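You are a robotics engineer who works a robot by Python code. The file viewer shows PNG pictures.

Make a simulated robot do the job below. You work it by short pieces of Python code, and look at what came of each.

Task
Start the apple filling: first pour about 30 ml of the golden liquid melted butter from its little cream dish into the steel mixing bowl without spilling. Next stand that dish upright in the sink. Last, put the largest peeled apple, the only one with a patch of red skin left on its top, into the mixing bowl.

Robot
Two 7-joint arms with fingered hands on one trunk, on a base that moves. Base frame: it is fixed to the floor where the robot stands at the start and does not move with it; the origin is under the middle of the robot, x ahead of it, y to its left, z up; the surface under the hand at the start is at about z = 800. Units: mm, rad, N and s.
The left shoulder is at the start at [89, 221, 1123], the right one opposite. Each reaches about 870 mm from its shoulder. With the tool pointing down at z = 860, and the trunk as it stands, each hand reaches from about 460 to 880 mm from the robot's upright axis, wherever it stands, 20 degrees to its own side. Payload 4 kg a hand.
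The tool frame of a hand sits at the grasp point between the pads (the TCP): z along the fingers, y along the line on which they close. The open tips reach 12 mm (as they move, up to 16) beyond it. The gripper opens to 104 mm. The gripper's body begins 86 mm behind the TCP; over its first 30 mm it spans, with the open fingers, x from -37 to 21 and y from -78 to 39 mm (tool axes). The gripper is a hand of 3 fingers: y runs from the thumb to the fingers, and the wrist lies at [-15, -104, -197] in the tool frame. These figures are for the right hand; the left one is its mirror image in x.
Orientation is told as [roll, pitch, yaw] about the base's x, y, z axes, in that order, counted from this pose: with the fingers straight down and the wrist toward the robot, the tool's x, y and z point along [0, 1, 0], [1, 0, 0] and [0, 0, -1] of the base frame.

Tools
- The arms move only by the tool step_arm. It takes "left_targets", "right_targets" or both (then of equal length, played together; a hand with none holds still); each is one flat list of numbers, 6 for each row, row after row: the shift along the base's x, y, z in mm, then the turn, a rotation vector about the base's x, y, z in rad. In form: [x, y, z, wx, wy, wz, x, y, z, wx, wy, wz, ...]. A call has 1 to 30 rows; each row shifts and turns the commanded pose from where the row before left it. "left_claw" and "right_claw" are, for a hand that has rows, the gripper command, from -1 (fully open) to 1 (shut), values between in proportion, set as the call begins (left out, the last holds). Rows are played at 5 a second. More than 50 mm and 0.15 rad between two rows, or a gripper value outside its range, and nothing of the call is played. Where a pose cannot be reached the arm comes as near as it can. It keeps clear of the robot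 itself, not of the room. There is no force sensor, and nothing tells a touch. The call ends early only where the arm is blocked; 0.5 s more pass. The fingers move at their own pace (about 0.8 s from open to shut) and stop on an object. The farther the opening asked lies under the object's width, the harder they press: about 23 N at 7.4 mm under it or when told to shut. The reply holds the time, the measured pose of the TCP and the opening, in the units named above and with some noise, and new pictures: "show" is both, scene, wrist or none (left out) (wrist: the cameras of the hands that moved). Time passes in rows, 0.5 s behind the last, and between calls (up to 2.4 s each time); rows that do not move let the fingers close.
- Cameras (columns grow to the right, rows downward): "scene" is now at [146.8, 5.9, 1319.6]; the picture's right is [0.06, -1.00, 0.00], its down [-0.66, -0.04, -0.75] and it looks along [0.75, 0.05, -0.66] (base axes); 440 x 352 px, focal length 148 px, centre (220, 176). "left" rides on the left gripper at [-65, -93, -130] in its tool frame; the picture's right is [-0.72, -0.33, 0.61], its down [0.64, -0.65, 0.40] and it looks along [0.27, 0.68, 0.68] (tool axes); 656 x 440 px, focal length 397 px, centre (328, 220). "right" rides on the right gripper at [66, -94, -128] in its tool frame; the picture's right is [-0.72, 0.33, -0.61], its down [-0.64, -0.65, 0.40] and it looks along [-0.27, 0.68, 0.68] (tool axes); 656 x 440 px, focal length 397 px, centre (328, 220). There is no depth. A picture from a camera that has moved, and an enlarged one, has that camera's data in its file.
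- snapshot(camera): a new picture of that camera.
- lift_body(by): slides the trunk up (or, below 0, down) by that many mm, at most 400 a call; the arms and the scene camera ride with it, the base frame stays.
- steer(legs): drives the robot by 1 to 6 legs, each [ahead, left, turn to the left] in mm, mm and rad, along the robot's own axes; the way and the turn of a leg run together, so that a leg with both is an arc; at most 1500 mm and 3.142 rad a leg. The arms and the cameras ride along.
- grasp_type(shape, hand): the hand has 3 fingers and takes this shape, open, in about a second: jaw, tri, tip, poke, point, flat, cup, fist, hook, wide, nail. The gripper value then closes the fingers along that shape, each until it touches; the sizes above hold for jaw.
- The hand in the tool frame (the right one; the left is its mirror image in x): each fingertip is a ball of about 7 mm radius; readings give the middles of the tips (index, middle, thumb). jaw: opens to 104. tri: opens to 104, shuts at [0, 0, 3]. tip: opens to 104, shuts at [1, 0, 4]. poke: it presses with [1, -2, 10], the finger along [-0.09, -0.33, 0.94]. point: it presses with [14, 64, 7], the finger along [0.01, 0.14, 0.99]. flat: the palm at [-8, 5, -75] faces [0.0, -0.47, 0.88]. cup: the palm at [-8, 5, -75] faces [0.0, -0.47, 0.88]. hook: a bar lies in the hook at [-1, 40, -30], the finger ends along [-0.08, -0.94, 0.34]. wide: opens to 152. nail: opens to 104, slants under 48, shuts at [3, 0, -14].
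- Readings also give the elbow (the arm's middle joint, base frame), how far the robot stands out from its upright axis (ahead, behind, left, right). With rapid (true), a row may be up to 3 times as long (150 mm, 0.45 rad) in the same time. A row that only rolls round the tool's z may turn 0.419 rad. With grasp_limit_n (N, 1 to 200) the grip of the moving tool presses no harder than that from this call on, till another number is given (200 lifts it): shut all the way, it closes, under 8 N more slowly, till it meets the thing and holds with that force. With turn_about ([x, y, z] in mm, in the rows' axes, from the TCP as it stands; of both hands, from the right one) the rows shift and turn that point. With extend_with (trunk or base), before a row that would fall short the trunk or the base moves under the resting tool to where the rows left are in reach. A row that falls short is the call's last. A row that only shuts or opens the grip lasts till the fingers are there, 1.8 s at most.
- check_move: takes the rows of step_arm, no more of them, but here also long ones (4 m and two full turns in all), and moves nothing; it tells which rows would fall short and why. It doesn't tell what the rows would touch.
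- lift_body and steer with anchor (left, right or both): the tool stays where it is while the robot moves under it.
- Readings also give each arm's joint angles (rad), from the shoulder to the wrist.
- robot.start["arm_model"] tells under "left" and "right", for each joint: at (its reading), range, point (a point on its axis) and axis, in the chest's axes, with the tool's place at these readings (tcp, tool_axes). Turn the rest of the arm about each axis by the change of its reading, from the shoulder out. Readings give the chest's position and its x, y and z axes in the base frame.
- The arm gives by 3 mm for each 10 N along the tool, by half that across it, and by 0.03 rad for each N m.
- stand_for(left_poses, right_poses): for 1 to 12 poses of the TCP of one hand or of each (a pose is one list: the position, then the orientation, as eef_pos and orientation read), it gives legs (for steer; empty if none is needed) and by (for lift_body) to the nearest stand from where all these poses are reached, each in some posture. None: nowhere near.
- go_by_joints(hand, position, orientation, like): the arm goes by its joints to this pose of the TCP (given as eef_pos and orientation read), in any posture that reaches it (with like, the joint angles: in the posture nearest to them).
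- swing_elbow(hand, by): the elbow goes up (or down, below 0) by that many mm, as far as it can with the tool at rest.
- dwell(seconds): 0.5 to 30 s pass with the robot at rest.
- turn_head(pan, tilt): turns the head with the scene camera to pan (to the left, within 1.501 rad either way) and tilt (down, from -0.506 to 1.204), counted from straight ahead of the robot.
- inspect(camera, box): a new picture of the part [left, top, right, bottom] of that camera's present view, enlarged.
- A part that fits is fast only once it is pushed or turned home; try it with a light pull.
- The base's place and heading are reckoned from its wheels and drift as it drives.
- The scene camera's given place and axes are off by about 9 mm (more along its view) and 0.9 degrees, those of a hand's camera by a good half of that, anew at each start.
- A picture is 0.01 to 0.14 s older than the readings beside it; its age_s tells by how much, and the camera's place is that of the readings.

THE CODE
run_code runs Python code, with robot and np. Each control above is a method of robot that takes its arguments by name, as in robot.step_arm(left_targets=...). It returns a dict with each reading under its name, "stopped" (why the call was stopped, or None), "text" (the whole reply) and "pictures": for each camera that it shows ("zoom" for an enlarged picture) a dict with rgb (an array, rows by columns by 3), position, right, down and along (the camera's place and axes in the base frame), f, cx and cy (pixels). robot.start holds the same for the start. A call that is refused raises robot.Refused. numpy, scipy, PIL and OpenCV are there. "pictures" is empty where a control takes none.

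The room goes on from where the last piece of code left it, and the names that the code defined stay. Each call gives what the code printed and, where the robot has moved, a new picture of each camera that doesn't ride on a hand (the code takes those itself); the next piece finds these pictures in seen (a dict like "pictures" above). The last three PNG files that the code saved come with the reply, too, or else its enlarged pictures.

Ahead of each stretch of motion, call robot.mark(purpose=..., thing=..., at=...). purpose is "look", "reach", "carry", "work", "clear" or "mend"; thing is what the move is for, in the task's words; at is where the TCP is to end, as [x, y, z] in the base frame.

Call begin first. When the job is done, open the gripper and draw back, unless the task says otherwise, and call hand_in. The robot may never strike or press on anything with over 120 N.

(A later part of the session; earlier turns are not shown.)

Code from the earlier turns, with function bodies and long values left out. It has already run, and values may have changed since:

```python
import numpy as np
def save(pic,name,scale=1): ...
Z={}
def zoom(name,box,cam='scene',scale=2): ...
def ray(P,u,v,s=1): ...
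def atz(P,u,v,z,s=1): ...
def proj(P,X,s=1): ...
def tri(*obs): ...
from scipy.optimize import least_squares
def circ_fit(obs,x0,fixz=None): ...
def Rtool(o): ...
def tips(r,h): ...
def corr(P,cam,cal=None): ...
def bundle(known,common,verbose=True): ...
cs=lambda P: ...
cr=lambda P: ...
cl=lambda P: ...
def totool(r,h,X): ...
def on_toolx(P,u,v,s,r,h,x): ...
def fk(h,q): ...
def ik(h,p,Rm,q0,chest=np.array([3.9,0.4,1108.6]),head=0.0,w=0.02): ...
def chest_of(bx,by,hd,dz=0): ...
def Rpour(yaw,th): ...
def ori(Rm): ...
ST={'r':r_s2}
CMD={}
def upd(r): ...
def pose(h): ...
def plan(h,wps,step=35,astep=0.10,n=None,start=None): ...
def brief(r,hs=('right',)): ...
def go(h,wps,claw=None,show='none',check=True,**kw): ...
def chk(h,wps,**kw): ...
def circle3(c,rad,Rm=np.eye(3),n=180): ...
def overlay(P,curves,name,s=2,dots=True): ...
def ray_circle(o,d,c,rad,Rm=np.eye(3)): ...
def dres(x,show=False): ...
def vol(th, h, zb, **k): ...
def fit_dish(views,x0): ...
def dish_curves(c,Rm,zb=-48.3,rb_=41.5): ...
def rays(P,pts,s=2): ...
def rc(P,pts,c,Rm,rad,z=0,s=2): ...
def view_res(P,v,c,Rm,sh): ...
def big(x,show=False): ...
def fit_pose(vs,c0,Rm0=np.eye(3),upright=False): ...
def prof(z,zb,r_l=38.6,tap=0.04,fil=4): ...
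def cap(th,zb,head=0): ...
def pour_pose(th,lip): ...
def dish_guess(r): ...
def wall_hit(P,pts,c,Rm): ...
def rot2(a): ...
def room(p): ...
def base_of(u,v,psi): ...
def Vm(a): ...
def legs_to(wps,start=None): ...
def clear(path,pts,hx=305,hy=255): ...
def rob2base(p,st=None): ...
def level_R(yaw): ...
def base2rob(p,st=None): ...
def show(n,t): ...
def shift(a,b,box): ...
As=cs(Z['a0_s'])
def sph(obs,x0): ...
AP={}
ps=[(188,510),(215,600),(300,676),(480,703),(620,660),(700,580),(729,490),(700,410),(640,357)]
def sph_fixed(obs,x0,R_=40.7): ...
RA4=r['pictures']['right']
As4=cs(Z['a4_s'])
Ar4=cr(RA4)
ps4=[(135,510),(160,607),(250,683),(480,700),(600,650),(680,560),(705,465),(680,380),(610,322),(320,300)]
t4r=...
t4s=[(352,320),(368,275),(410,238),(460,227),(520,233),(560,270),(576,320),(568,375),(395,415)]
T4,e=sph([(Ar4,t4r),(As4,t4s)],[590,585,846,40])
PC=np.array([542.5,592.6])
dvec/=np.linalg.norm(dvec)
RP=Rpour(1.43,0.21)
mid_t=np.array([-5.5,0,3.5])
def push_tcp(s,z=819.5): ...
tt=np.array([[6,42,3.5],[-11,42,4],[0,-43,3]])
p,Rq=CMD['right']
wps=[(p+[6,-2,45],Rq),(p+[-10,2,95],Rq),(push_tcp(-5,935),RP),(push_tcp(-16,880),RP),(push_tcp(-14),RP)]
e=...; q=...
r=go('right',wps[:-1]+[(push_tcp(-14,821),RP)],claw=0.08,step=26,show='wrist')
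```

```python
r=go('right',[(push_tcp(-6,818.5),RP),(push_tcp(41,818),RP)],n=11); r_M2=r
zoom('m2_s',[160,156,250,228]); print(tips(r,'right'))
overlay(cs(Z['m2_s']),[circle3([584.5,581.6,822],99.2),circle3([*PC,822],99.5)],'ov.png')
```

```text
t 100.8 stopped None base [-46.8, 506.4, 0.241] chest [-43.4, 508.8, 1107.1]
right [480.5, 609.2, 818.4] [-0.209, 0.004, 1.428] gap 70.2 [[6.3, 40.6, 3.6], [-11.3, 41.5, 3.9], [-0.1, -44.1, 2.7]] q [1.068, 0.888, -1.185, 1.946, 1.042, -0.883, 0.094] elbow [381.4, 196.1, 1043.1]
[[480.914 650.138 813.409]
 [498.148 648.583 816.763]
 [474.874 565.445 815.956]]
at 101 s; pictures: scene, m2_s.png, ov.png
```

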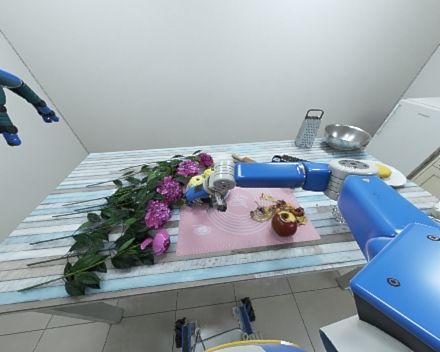

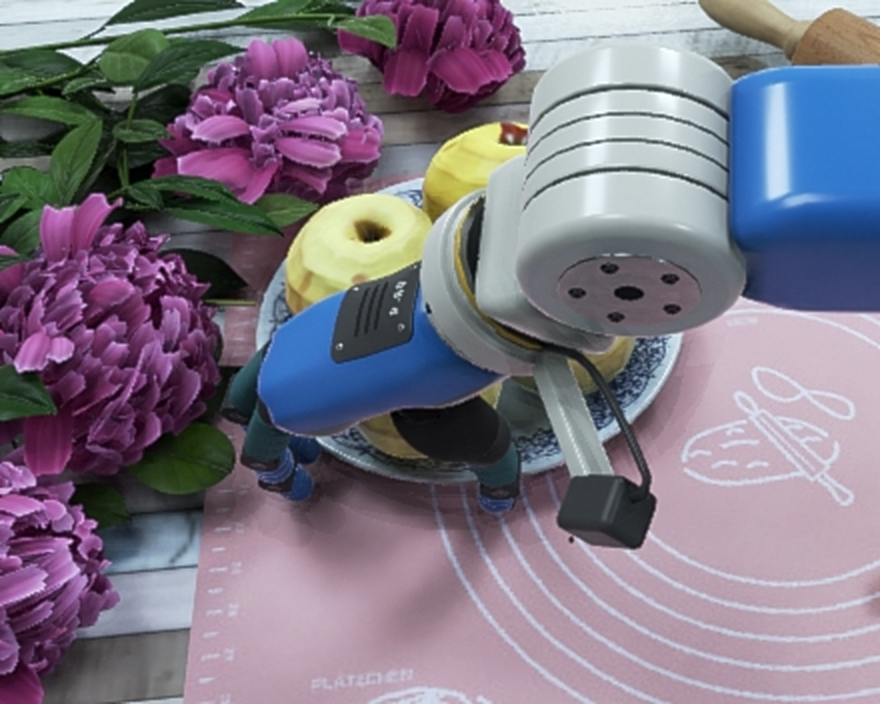

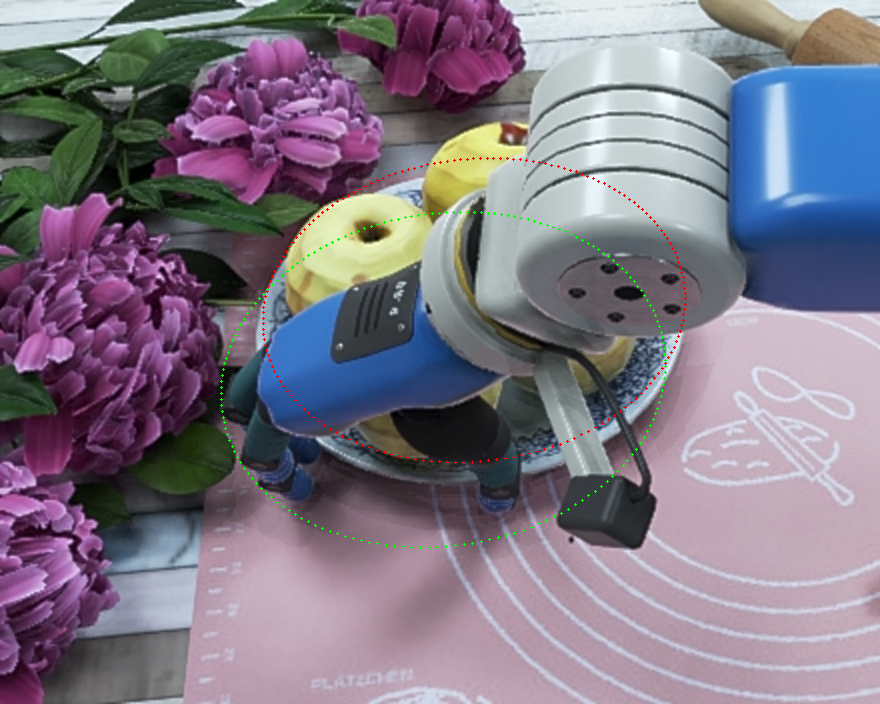

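```python
r=go('right',[(push_tcp(49,818),RP)],n=2)
Tg=np.array([626,567,846.0]); RA_=Rtool([0,0,1.3])
robot.mark(purpose='reach',thing='largest peeled apple with the red patch',at=[626,569,850])
r=go('right',[(push_tcp(36,824),RP),(push_tcp(32,875),RP),(push_tcp(55,930),Rpour(1.4,0.15)),([Tg[0]-25,Tg[1]+8,935],RA_),([Tg[0],Tg[1]+2,915],RA_)],claw=-0.4,step=26); r_A5=r
zoom('a5_r',[80,170,420,440],'right'); zoom('a5_s',[172,148,242,204])
```

```text
t 101.7 stopped None base [-46.8, 506.4, 0.241] chest [-43.3, 508.8, 1107.0]
right [488.2, 606.7, 820.1] [-0.209, 0.003, 1.428] gap 69.8 [[6.3, 40.6, 3.6], [-11.3, 41.5, 3.9], [0.3, -43.2, 3.6]] q [1.07, 0.894, -1.183, 1.927, 1.065, -0.871, 0.065] elbow [381.8, 192.9, 1044.5]
t 104.7 stopped None base [-46.8, 506.4, 0.241] chest [-42.7, 507.5, 1113.4]
right [625.3, 568.7, 913.7] [0.0, 0.003, 1.298] gap 105.2 [[6.6, 60.1, 2.3], [-11.0, 59.9, 2.9], [-0.1, -61.4, 1.2]] q [1.211, 0.846, -0.997, 1.353, 1.648, -1.061, -0.401] elbow [397.8, 222.2, 1090.3]
at 105 s; pictures: scene, a5_r.png, a5_s.png
```

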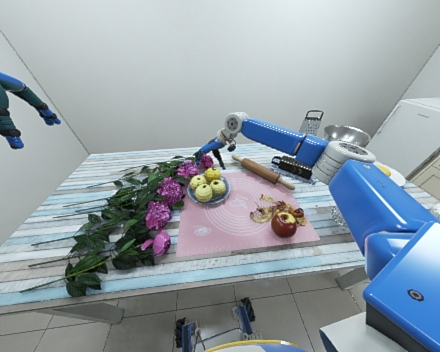

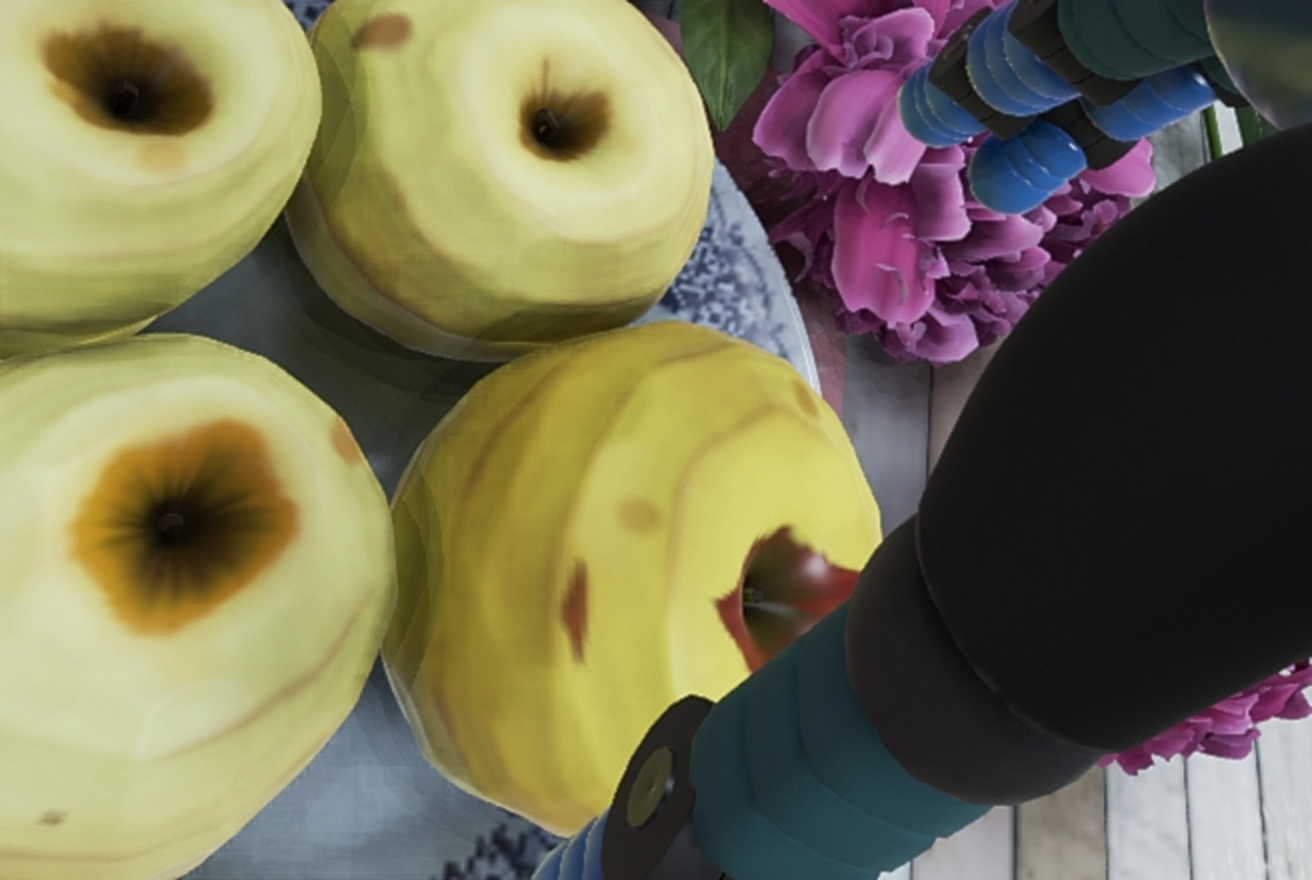

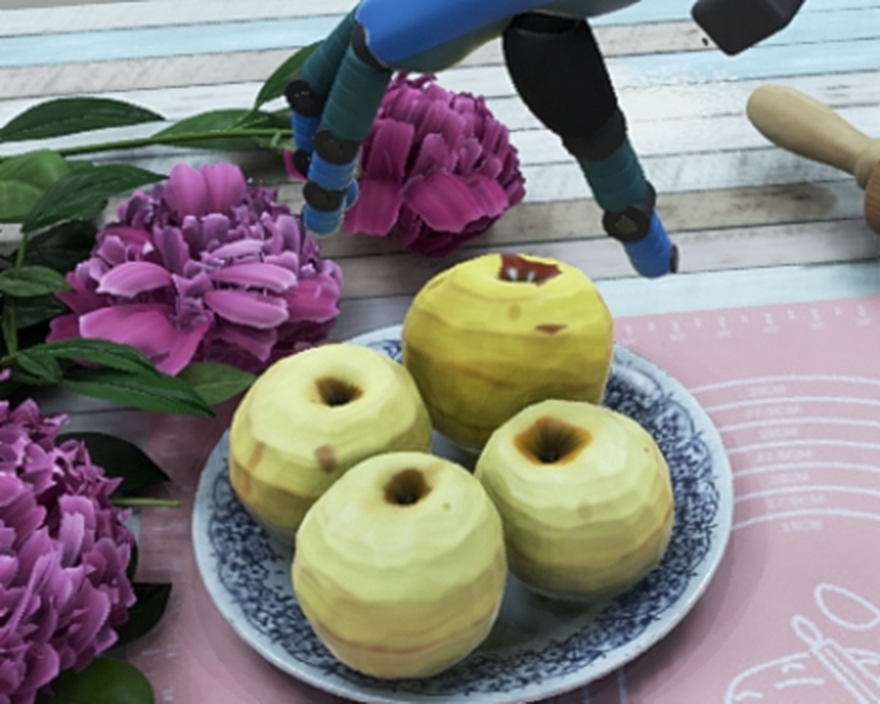

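```python
As5=cs(Z['a5_s']); Ar5=cr(Z['a5_r'])
for n,a,b,z in [('N1 stem',(550,432),(548,445),868),('N2 stem',(335,395),(338,393),868),('N3 stem',(411,484),(407,490),880),('peony3',(152,560),(130,590),840)]:
    print(n,(atz(As5,*b,z,2)-atz(As,*a,z,2)).round(1))
t5r=[(388,505),(420,445),(475,380),(560,343),(660,321),(730,333),(795,370),(845,430),(878,510),(382,655),(400,710),(430,765),(500,808),(565,836)]
t5s=[(401,335),(415,295),(455,266),(500,254),(555,258),(592,285),(611,320),(610,370),(600,400),(435,425),(460,446)]
T5,e=sph([(Ar5,t5r),(As5,t5s)],[626,567,846,40]); print(T5,e,totool(r_A5,'right',T5[:3]))
X5,e=sph_fixed([(Ar5,t5r)],T5[:3],T5[3]); print(X5,totool(r_A5,'right',X5))
X5,e=sph_fixed([(As5,t5s)],T5[:3],T5[3]); print(X5,totool(r_A5,'right',X5))
tp=tips(r_A5,'right'); print('scene tips pred',proj(As5,tp,2),'seen (323,217) (338,190) (652,255)'); print('hand tips pred',proj(Ar5,tp,2),'seen (937,108) (1008,176)')
N={'N1':AP['N1']+[-5,1,0,0],'N2':AP['N2']}
for yaw in np.arange(1.1,1.5,0.1):
    R_=Rtool([0,0,yaw]); tq=T5[:3]+np.array([[9,62,0],[-8,62,0],[3,-59,0]])@R_.T
    print(round(yaw,1),[[round(np.linalg.norm((t-N[n][:3])[:2])-N[n][3]-8) for t in tq] for n in N])
```

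```text
N1 stem [-5.8  0.7  0. ]
N2 stem [ 1.6 -0.8  0. ]
N3 stem [-2.1  1.3  0. ]
peony3 [-13.    5.1   0. ]
[631.83  564.59  847.657  39.748] [ 0.4  0.1  0.4 -1.4 -0.2  0.2  0.2 -0.2 -0.  -0.   0.2  0.9 -0.5 -0.
  1.4  1.8 -1.1 -2.1  0.3  1.   1.  -0.8 -0.8 -0.8 -0. ] [-7.396 -2.    66.049]
[631.788 564.429 847.706] [-7.399 -2.167 66.001]
[631.623 564.738 847.979] [-7.156 -1.915 65.727]
scene tips pred [[321.947 216.43 ]
 [341.153 189.293]
 [654.446 255.679]] seen (323,217) (338,190) (652,255)
hand tips pred [[ 946.992  104.055]
 [1020.779  177.564]
 [ 604.109  934.351]] seen (937,108) (1008,176)
1.1 [[81, 88, 6], [20, 36, 70]]
1.2 [[78, 86, 12], [14, 30, 73]]
1.3 [[75, 83, 18], [8, 25, 76]]
1.4 [[71, 80, 23], [2, 19, 79]]
at 105 s; pictures: none, as the robot has not moved
```

```python
RA_=Rtool([0,0,1.27]); CT=np.array([-2.2,-2,2.5]); pa=T5[:3]-RA_@CT; print(pa)
robot.mark(purpose='reach',thing='largest peeled apple with the red patch',at=[float(v) for v in pa])
r=go('right',[(pa+[0.8,0,30],RA_),(pa+[1.2,-0.3,0.3],RA_)],step=18); r_A6=r
zoom('a6_r',[140,170,440,420],'right'); zoom('a6_s',[186,152,240,195])
print(totool(r,'right',T5[:3]))
```

```text
[630.321 567.152 850.157]
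t 106.4 stopped None base [-46.8, 506.4, 0.241] chest [-42.6, 507.5, 1113.4]
right [630.3, 568.3, 850.5] [0.003, -0.005, 1.268] gap 105.2 [[6.6, 60.1, 2.3], [-11.0, 59.9, 2.9], [-0.1, -61.4, 1.2]] q [1.119, 0.798, -1.016, 1.309, 1.59, -0.967, -0.428] elbow [395.0, 224.3, 1058.2]
[-2.575 -3.099  2.819]
at 106 s; pictures: scene, a6_r.png, a6_s.png
```

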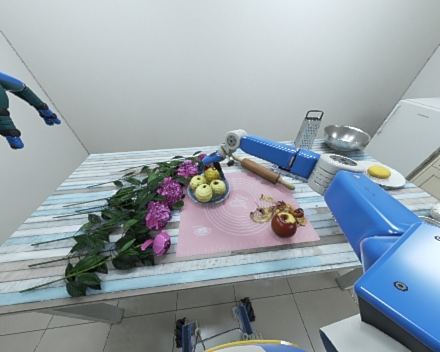

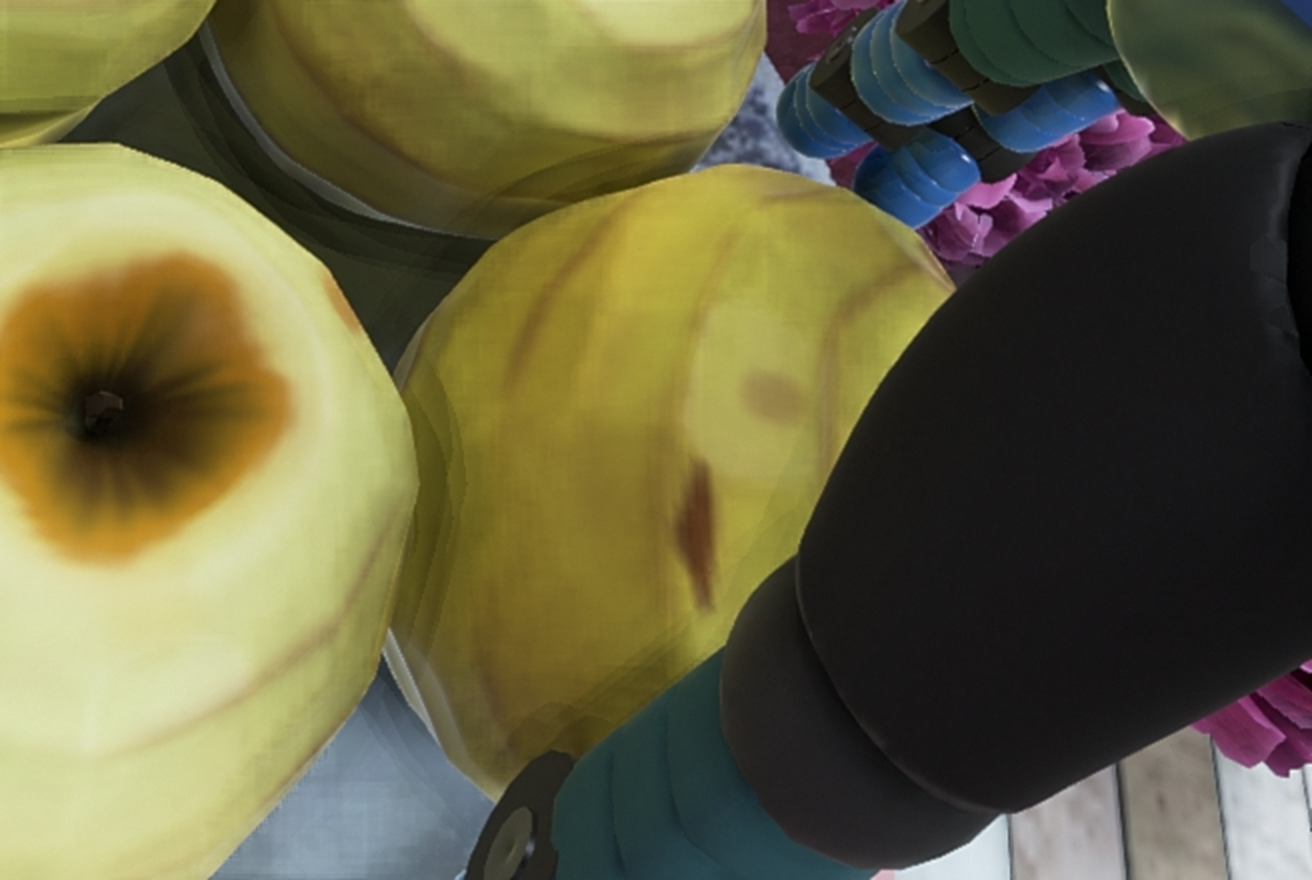

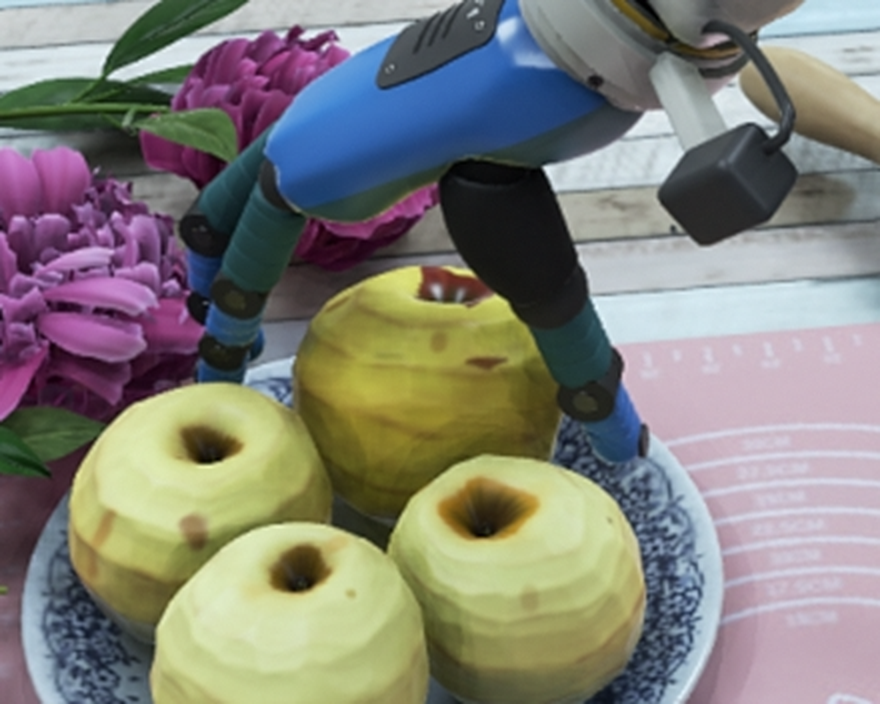

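```python
Ar6=cr(Z['a6_r']); As6=cs(Z['a6_s'])
t6r=[(395,378),(425,320),(495,242),(570,203),(650,180),(730,164),(800,175),(860,197),(915,230),(953,285),(384,655),(410,705),(445,757),(490,798)]
t6s=[(292,375),(300,335),(335,295),(380,273),(425,266),(560,420),(552,455),(340,497),(380,519)]
for obs in ([(Ar6,t6r),(As6,t6s)],[(Ar6,t6r),(As6,t6s),(Ar5,t5r),(As5,t5s)]):
    T6,e=sph(obs,T5); print(T6.round(1),np.std(e).round(2),totool(r_A6,'right',T6[:3]))
X6,e=sph_fixed([(Ar6,t6r)],T5[:3],40); print(totool(r_A6,'right',X6))
```

```text
[634.7 566.  844.8  39.7] 0.82 [-4.862 -0.901  5.663]
[633.2 565.1 846.3  39.8] 1.02 [-3.765 -2.218  4.159]
[-5.349 -1.419  4.529]
at 106 s; pictures: none, as the robot has not moved
```

```python
p,Rq=CMD['right']
r=go('right',[(p+[1.0,-0.5,-3],Rq)],n=1)
r=upd(robot.step_arm(right_targets=[0]*6,right_claw=0.02,grasp_limit_n=10)); brief(r); r_A7=r
zoom('a7_r',[140,170,440,420],'right')
ft=np.array(r['right_fingertips'])
if ft[1,1]>37 and ft[0,1]>37:
    robot.mark(purpose='carry',thing='largest peeled apple to the mixing bowl',at=[935,-255,850])
    p,Rq=CMD['right']
    r=go('right',[(p+[3,-1,20],Rq)],n=4); r_A8=r
    zoom('a8_r',[140,170,440,420],'right'); zoom('a8_s',[186,146,240,189])
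```

```text
t 106.9 stopped None base [-46.8, 506.4, 0.241] chest [-42.6, 507.5, 1113.3]
right [630.6, 565.4, 847.9] [0.003, -0.003, 1.268] gap 105.2 [[6.6, 60.1, 2.3], [-11.0, 59.9, 2.9], [-0.1, -61.4, 1.2]] q [1.115, 0.798, -1.016, 1.304, 1.59, -0.965, -0.435] elbow [393.5, 224.0, 1055.6]
t 109.2 stopped None base [-46.8, 506.4, 0.241] chest [-43.5, 508.2, 1109.8]
right [630.6, 565.1, 847.6] [0.003, -0.003, 1.268] gap 76.4 [[5.5, 42.5, 3.8], [-10.8, 43.5, 4.1], [0.6, -46.3, 4.1]] q [1.138, 0.81, -1.049, 1.306, 1.62, -0.949, -0.435] elbow [395.5, 222.0, 1058.4]
t 111.4 stopped None base [-46.8, 506.4, 0.241] chest [-43.0, 507.8, 1110.1]
right [634.4, 567.3, 866.0] [0.003, -0.003, 1.268] gap 72.1 [[6.2, 41.9, 4.3], [-10.7, 40.6, 4.2], [0.5, -46.4, 2.8]] q [1.162, 0.815, -1.033, 1.3, 1.63, -0.983, -0.431] elbow [398.2, 224.8, 1064.2]
at 112 s; pictures: scene, a7_r.png, a8_r.png, a8_s.png
```

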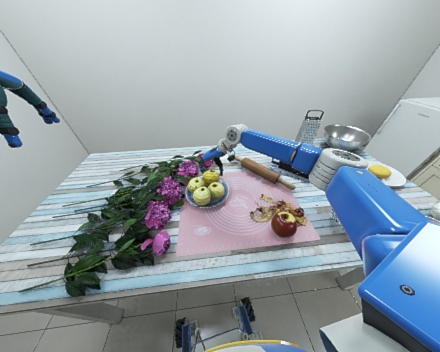

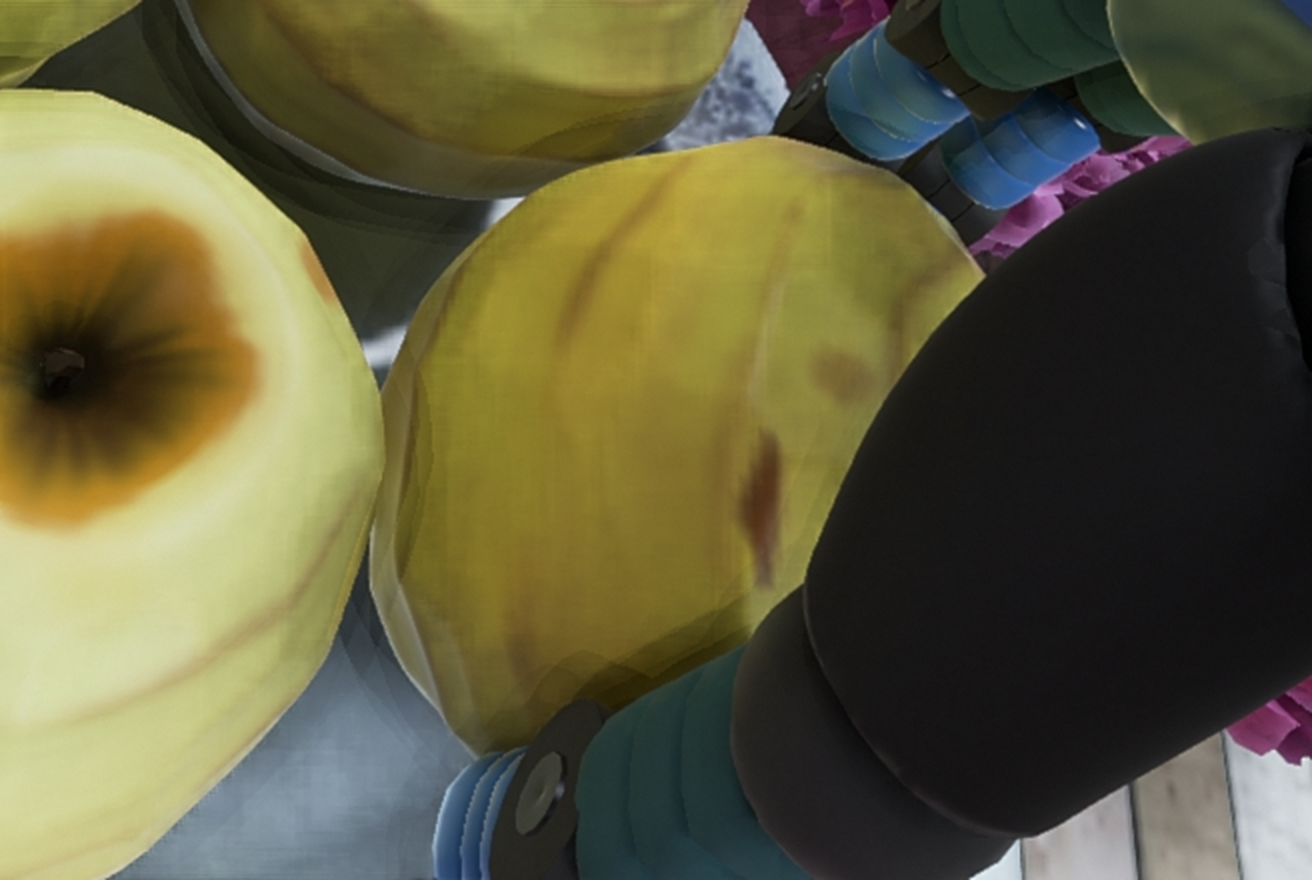

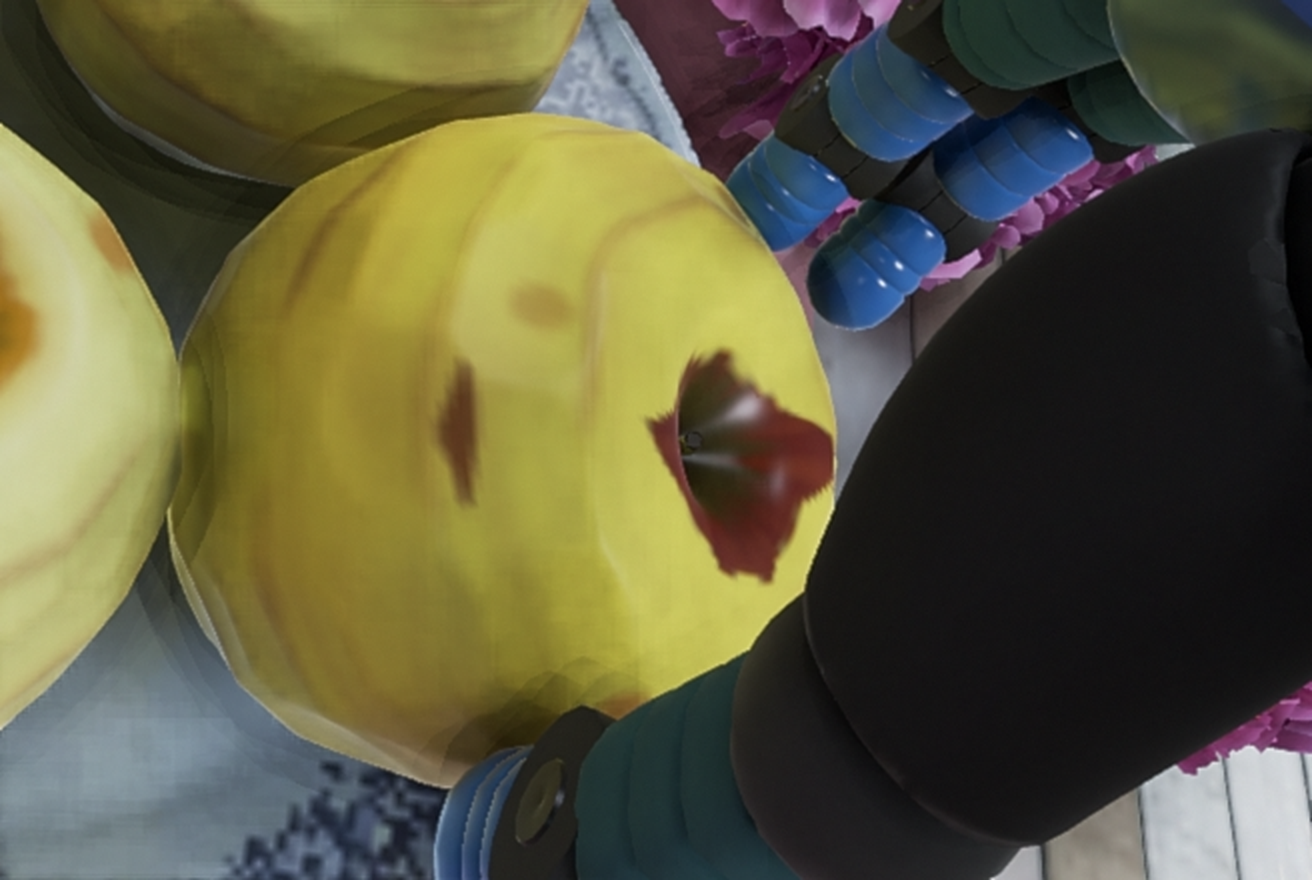

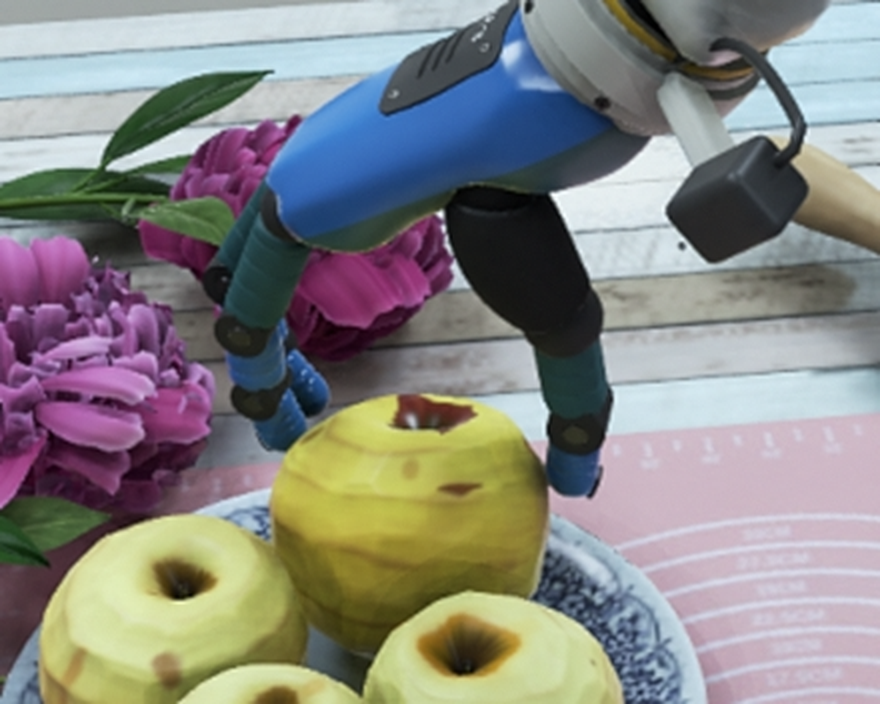

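```python
zoom('a9_s',[172,150,242,206]); zoom('a9_r',[60,130,460,440],'right')
t7=[(382,385),(420,300),(480,235),(560,178),(660,153),(770,135),(840,152),(900,178),(950,225),(985,272),(369,570),(390,650),(440,720),(475,755)]
X7,e=sph_fixed([(cr(Z['a7_r']),t7)],T5[:3],40); print('closed',X7,totool(r_A7,'right',X7),e)
t8=[(180,355),(225,262),(300,186),(380,147),(460,119),(530,113),(640,132),(720,180),(780,262),(820,350),(836,450),(168,530),(200,620),(245,690),(310,740),(440,787)]
X8,e=sph_fixed([(cr(Z['a8_r']),t8)],T5[:3],40); print('lifted',X8,totool(r_A8,'right',X8),e)
```

```text
closed [632.676 563.657 847.156] [-2.413 -0.76   0.435] [ 0.1  0.3 -0.2 -0.3 -1.3  0.6  0.6  0.9 -0.1 -0.8  0.2  0.6 -0.2 -0.5]
lifted [618.99  569.543 844.898] [15.314 -2.518 21.141] [-0.2  0.1 -0.  -0.8 -0.1  0.2  0.9  0.8 -0.6 -0.6 -0.1 -0.1 -0.1  0.4
  0.1  0.1]
at 113 s; pictures: a9_s.png, a9_r.png
```

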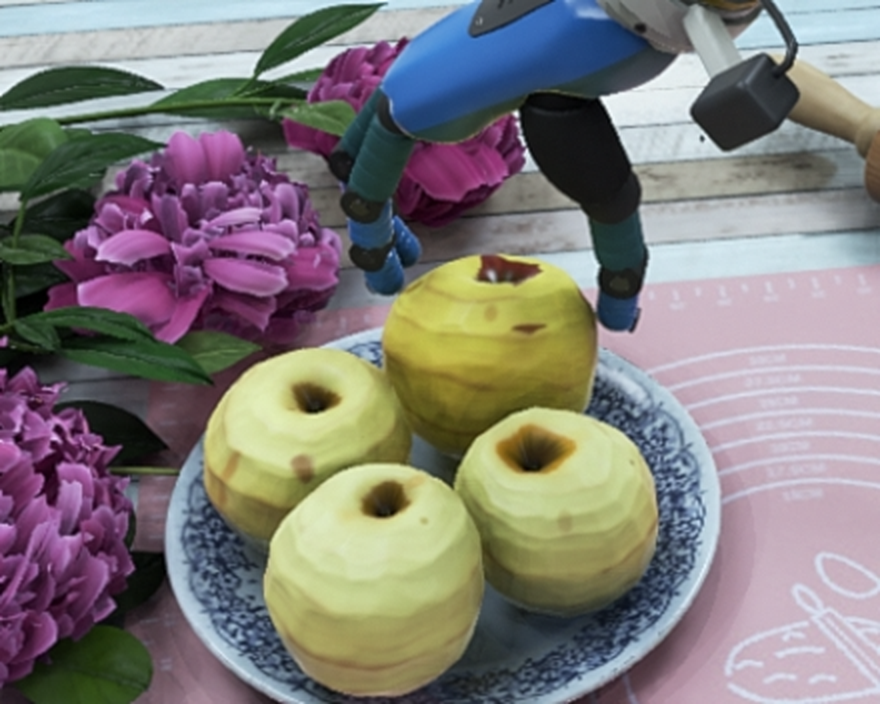

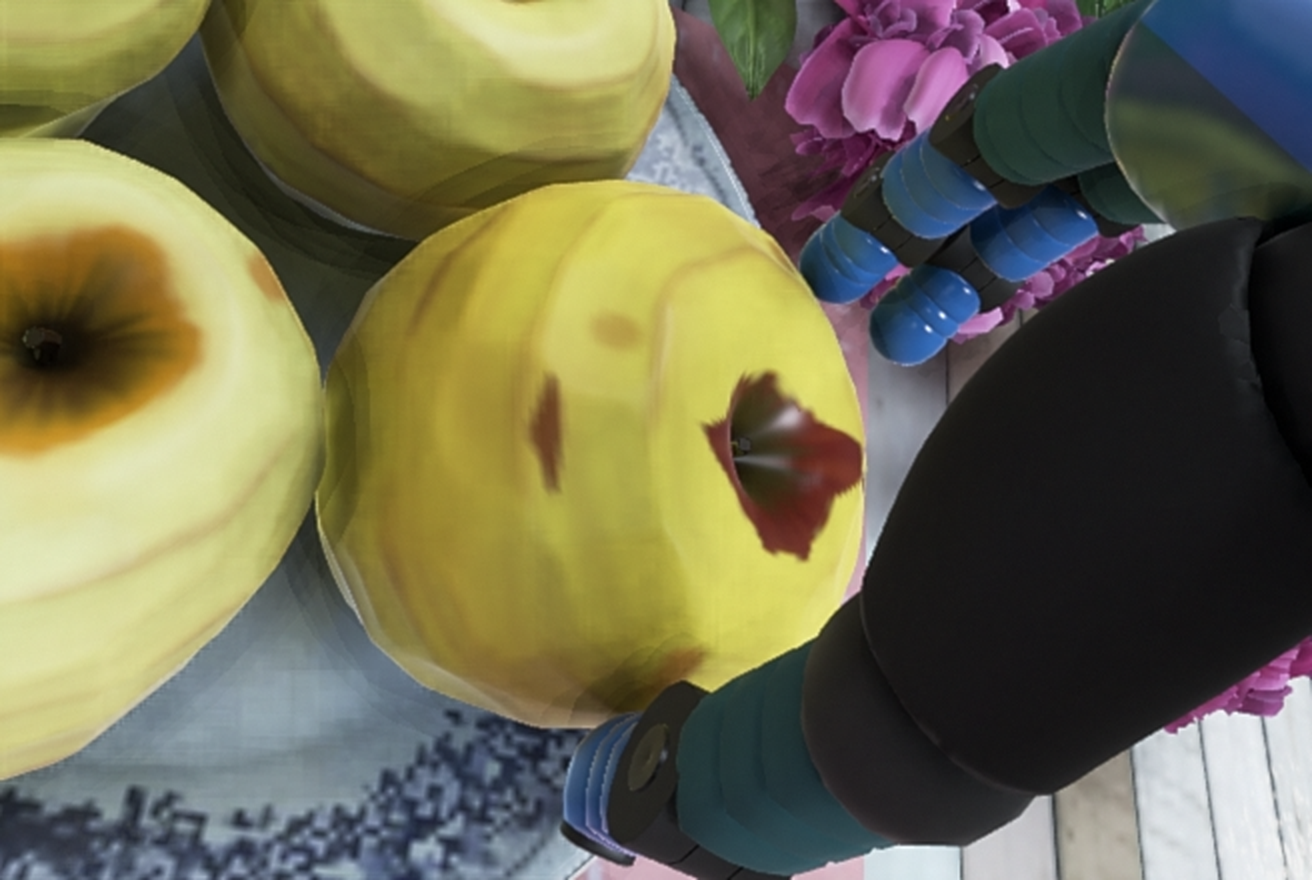

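```python
As8=cs(Z['a8_s']); Ar8=cr(Z['a8_r'])
for n,a,b in [('idxDIPcap',(815,92),(255,403)),('thumbIPcap',(541,800),(577,438)),('idxtip',(775,195),(280,428)),('midtip',(858,280),(308,393)),('idxPIPcap',(915,10),(240,338))]:
    X,e=tri((Ar8,*a,2),(As8,*b,2)); print(n,totool(r_A8,'right',X).round(1),e)
for n,(u,v,xx) in {'idxPIPcap':(240,338,17),'idxDIPcap':(255,403,15.5),'idxMCPcap':(268,212,20),'midPIPcap':(216,285,-3),'thumbIPcap':(577,438,11),'thumbMCP':(563,318,0),'thumb base':(500,205,0),'palm':(370,250,22)}.items():
    print(n,on_toolx(As8,u,v,2,r_A8,'right',xx).round(1))
print('--- open 105')
for n,(u,v,xx) in {'idxPIPcap':(232,298,17),'idxDIPcap':(217,353,15.5),'idxMCPcap':(266,185,20),'midPIPcap':(196,237,-3),'thumbIPcap':(586,402,11),'thumbMCP':(548,290,0)}.items():
    print(n,on_toolx(As6,u,v,2,r_A6,'right',xx).round(1))
zoom('hand_s',[195,140,235,172]); zoom('hand_r',[300,130,500,280],'right')
ps9=[(165,530),(185,620),(250,690),(560,685),(660,620),(715,530),(712,450),(670,390),(610,350),(330,337)]
print('plate',circ_fit([(cs(Z['a9_s']),ps9,2)],[600,590,820,105],822)[0][[0,1,3]])
```

```text
idxDIPcap [ 14.6  43.7 -12.3] [1.0, 1.0]
thumbIPcap [  7.1 -49.4 -15.1] [0.9, 0.9]
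idxtip [ 6.4 40.8  3.5] [0.5, 0.5]
midtip [-10.3  38.8   3.1] [0.5, 0.5]
idxPIPcap [ 14.9  45.2 -33.6] [0.7, 0.7]
idxPIPcap [ 17.   44.2 -36.2]
idxDIPcap [ 15.5  42.9 -12. ]
idxMCPcap [ 20.   29.7 -83.5]
midPIPcap [ -3.   60.2 -36.8]
thumbIPcap [ 11.  -51.5 -18.4]
thumbMCP [  0.  -44.4 -50.1]
thumb base [  0.  -27.5 -83.6]
palm [ 22.    0.8 -78.6]
--- open 105
idxPIPcap [ 17.   47.2 -37. ]
idxDIPcap [ 15.5  55.2 -13.4]
idxMCPcap [ 20.   31.  -82.1]
midPIPcap [ -3.   66.9 -39.3]
thumbIPcap [ 11.  -54.9 -19.2]
thumbMCP [  0.  -40.7 -47.4]
plate [566.416 587.995  99.484]
at 113 s; pictures: hand_s.png, hand_r.png
```

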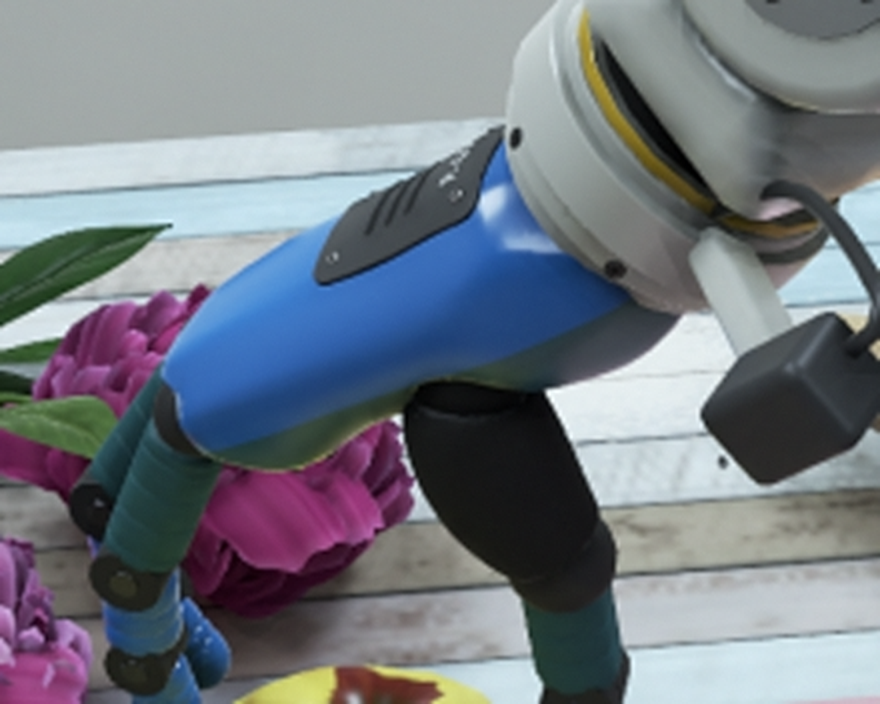

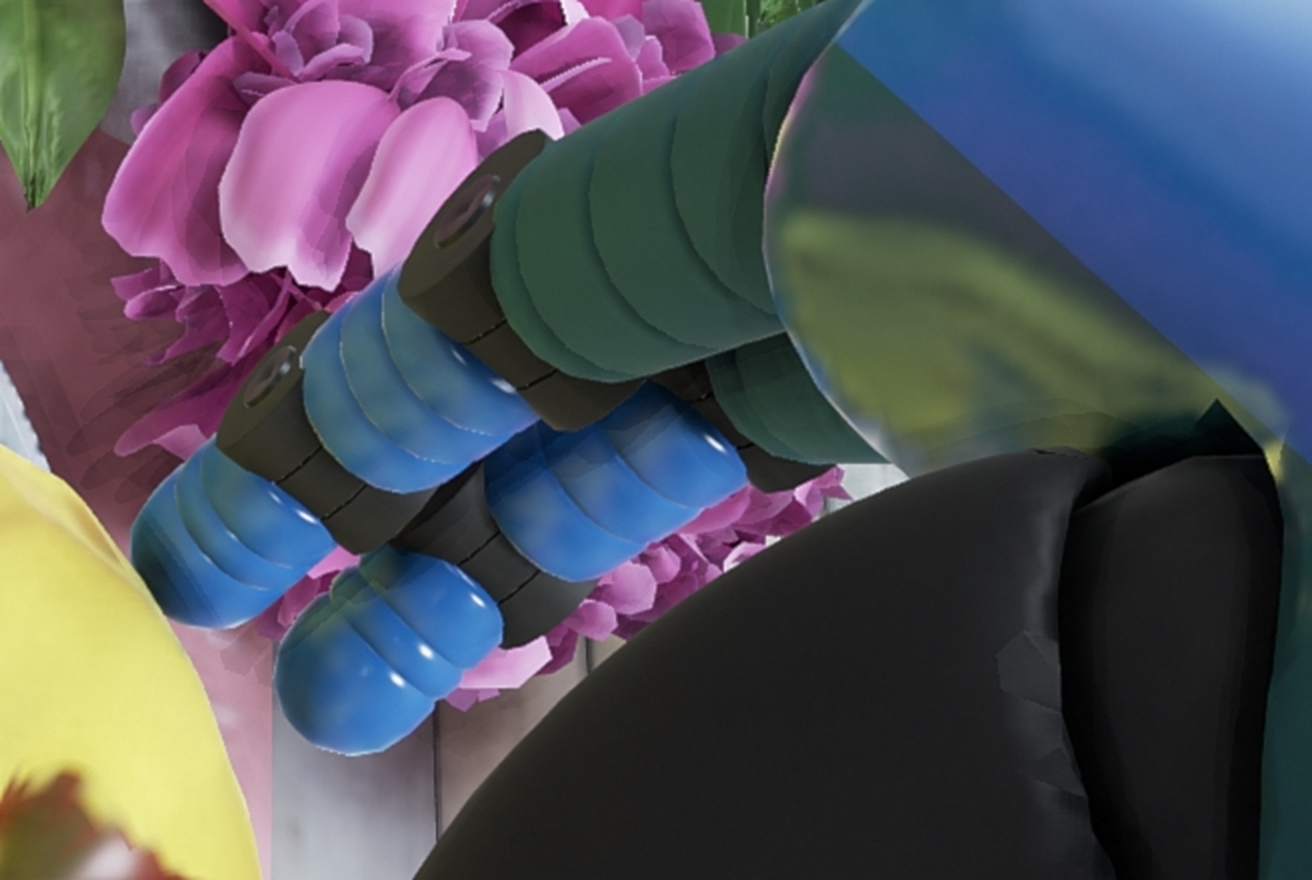

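```python
As9=cs(Z['a9_s']); Ar9=cr(Z['a9_r'])
t9r=[(325,385),(365,298),(420,240),(490,205),(560,184),(620,180),(705,197),(770,238),(815,300),(850,375),(867,460),(316,515),(340,590),(375,645),(430,690),(520,722),(580,728)]
t9s=[(382,342),(395,303),(430,270),(480,255),(535,256),(572,280),(596,320),(596,370),(585,408),(420,432),(450,455)]
T9,e=sph([(Ar9,t9r),(As9,t9s)],[619,569,846,40]); print(T9,e,totool(r_A8,'right',T9[:3]))
X9,e=sph_fixed([(Ar9,t9r)],T9[:3],40); print(X9)
for n,a,b,z in [('N1 stem',(550,432),(533,452),868),('N2 stem',(335,395),(314,398),868),('N3 stem',(411,484),(385,502),880)]:
    d_=atz(As9,*b,z,2)-atz(As,*a,z,2); print(n,d_.round(1),np.linalg.norm(d_).round(1))
print('stem',tri((Ar9,742,447,2),(As9,508,281,2)))
```

```text
[613.365 569.87  847.203  39.571] [-0.5  0.   0.2 -0.4 -0.1  0.2  0.8  0.5 -0.8 -0.8  0.4 -0.3 -0.1  0.2
  0.1 -0.4 -0.4  1.2  1.  -0.7 -2.2  0.5  1.2  1.2 -0.5  0.2 -0.8  0.4] [20.787 -3.876 18.848]
[614.124 570.936 845.201]
N1 stem [-24.5   5.1   0. ] 25.0
N2 stem [-17.3   5.    0. ] 18.1
N3 stem [-21.7   6.3   0. ] 22.6
stem (array([620.145, 562.573, 877.517]), [0.1, 0.1])
at 113 s; pictures: none, as the robot has not moved
```

```python
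def pc(P,pts): 
    f=least_squares(lambda c:[np.hypot(*(atz(P,u,v,822,2)[:2]-c))-99.3 for u,v in pts],[575,585]); return f.x.round(1)
print('a5',pc(As5,[(193,515),(222,600),(300,676),(560,690),(660,630),(720,550),(733,480),(700,405),(640,355),(370,332)]))
print('a8',pc(As8,[(705,690),(670,600),(610,545),(560,515),(190,515),(268,488),(15,670)]))
print('a9',pc(As9,ps9))
for n,z,obs in [('N2 stem',868,[(As5,338,393),(As6,210,445),(As8,185,578),(As9,314,398)]),('N1 stem',868,[(As5,548,445),(As6,485,522),(As8,465,655),(As9,533,452)]),('T spot',870,[(As5,550,328),(As6,487,362),(As8,457,488),(As9,530,328)]),('mat tick',802,[(As5,660,332),(As6,648,357),(As8,650,455),(As9,660,300)])]:
    print(n,[atz(P,u,v,z,2)[:2].round(1) for P,u,v in obs])
zoom('a9_plate',[168,160,248,224])
```

```text
a5 [585.2 580.4]
a8 [564.9 584.9]
a9 [566.4 587.9]
N2 stem [array([588.6, 622.3]), array([589. , 622.2]), array([571.6, 626.6]), array([569.7, 628.1])]
N1 stem [array([561.4, 546.8]), array([558.1, 545.9]), array([541.9, 550.5]), array([542.7, 551.2])]
T spot [array([620.3, 547.7]), array([620.2, 547. ]), array([604.5, 554.8]), array([602.8, 554.2])]
mat tick [array([695.2, 506.1]), array([700. , 499.3]), array([696. , 498.8]), array([695.7, 506.1])]
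at 113 s; pictures: a9_plate.png
```

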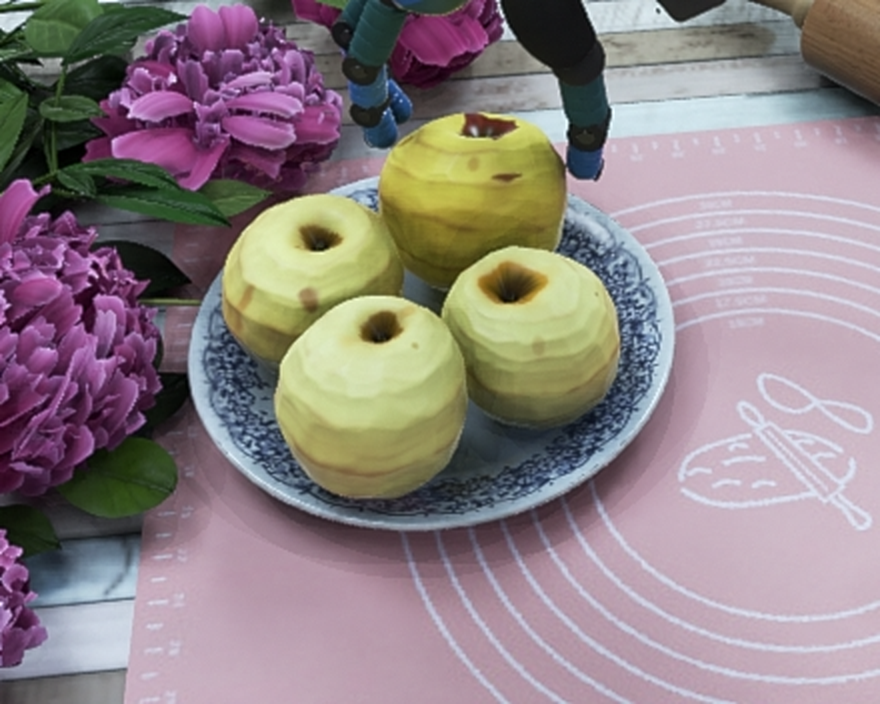

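```python
RA_=Rtool([0,0,1.22]); Tc=np.array([613.7,570.3,846.5]); CT=np.array([-4,-1.5,-5]); pa=Tc-RA_@CT; print(pa)
robot.mark(purpose='mend',thing='largest peeled apple with the red patch, grip anew',at=[float(v) for v in pa])
p,Rq=CMD['right']
rows,end=plan('right',[(p+[-3,1,3],Rq),([pa[0]+2,pa[1]-0.5,866],RA_),(pa+[1.0,-0.8,0.3],RA_)],n=8)
rows=np.vstack([np.zeros((1,6)),rows])
r=upd(robot.step_arm(right_targets=[float(v) for v in rows.ravel()],right_claw=-0.37)); CMD['right']=end; brief(r); r_B1=r
zoom('b1_r',[140,170,440,420],'right'); zoom('b1_s',[184,154,238,197]); print(totool(r,'right',Tc))
```

```text
[610.459 573.083 841.5  ]
t 120.2 stopped None base [-46.8, 506.4, 0.241] chest [-43.0, 507.9, 1110.1]
right [612.5, 572.9, 841.3] [0.002, -0.002, 1.221] gap 98.7 [[6.1, 58.1, 2.7], [-11.8, 58.3, 3.6], [0.0, -58.8, 0.6]] q [1.115, 0.836, -1.065, 1.421, 1.525, -0.915, -0.274] elbow [392.1, 213.3, 1056.2]
[-2.008 -2.021 -5.208]
at 120 s; pictures: scene, b1_r.png, b1_s.png
```

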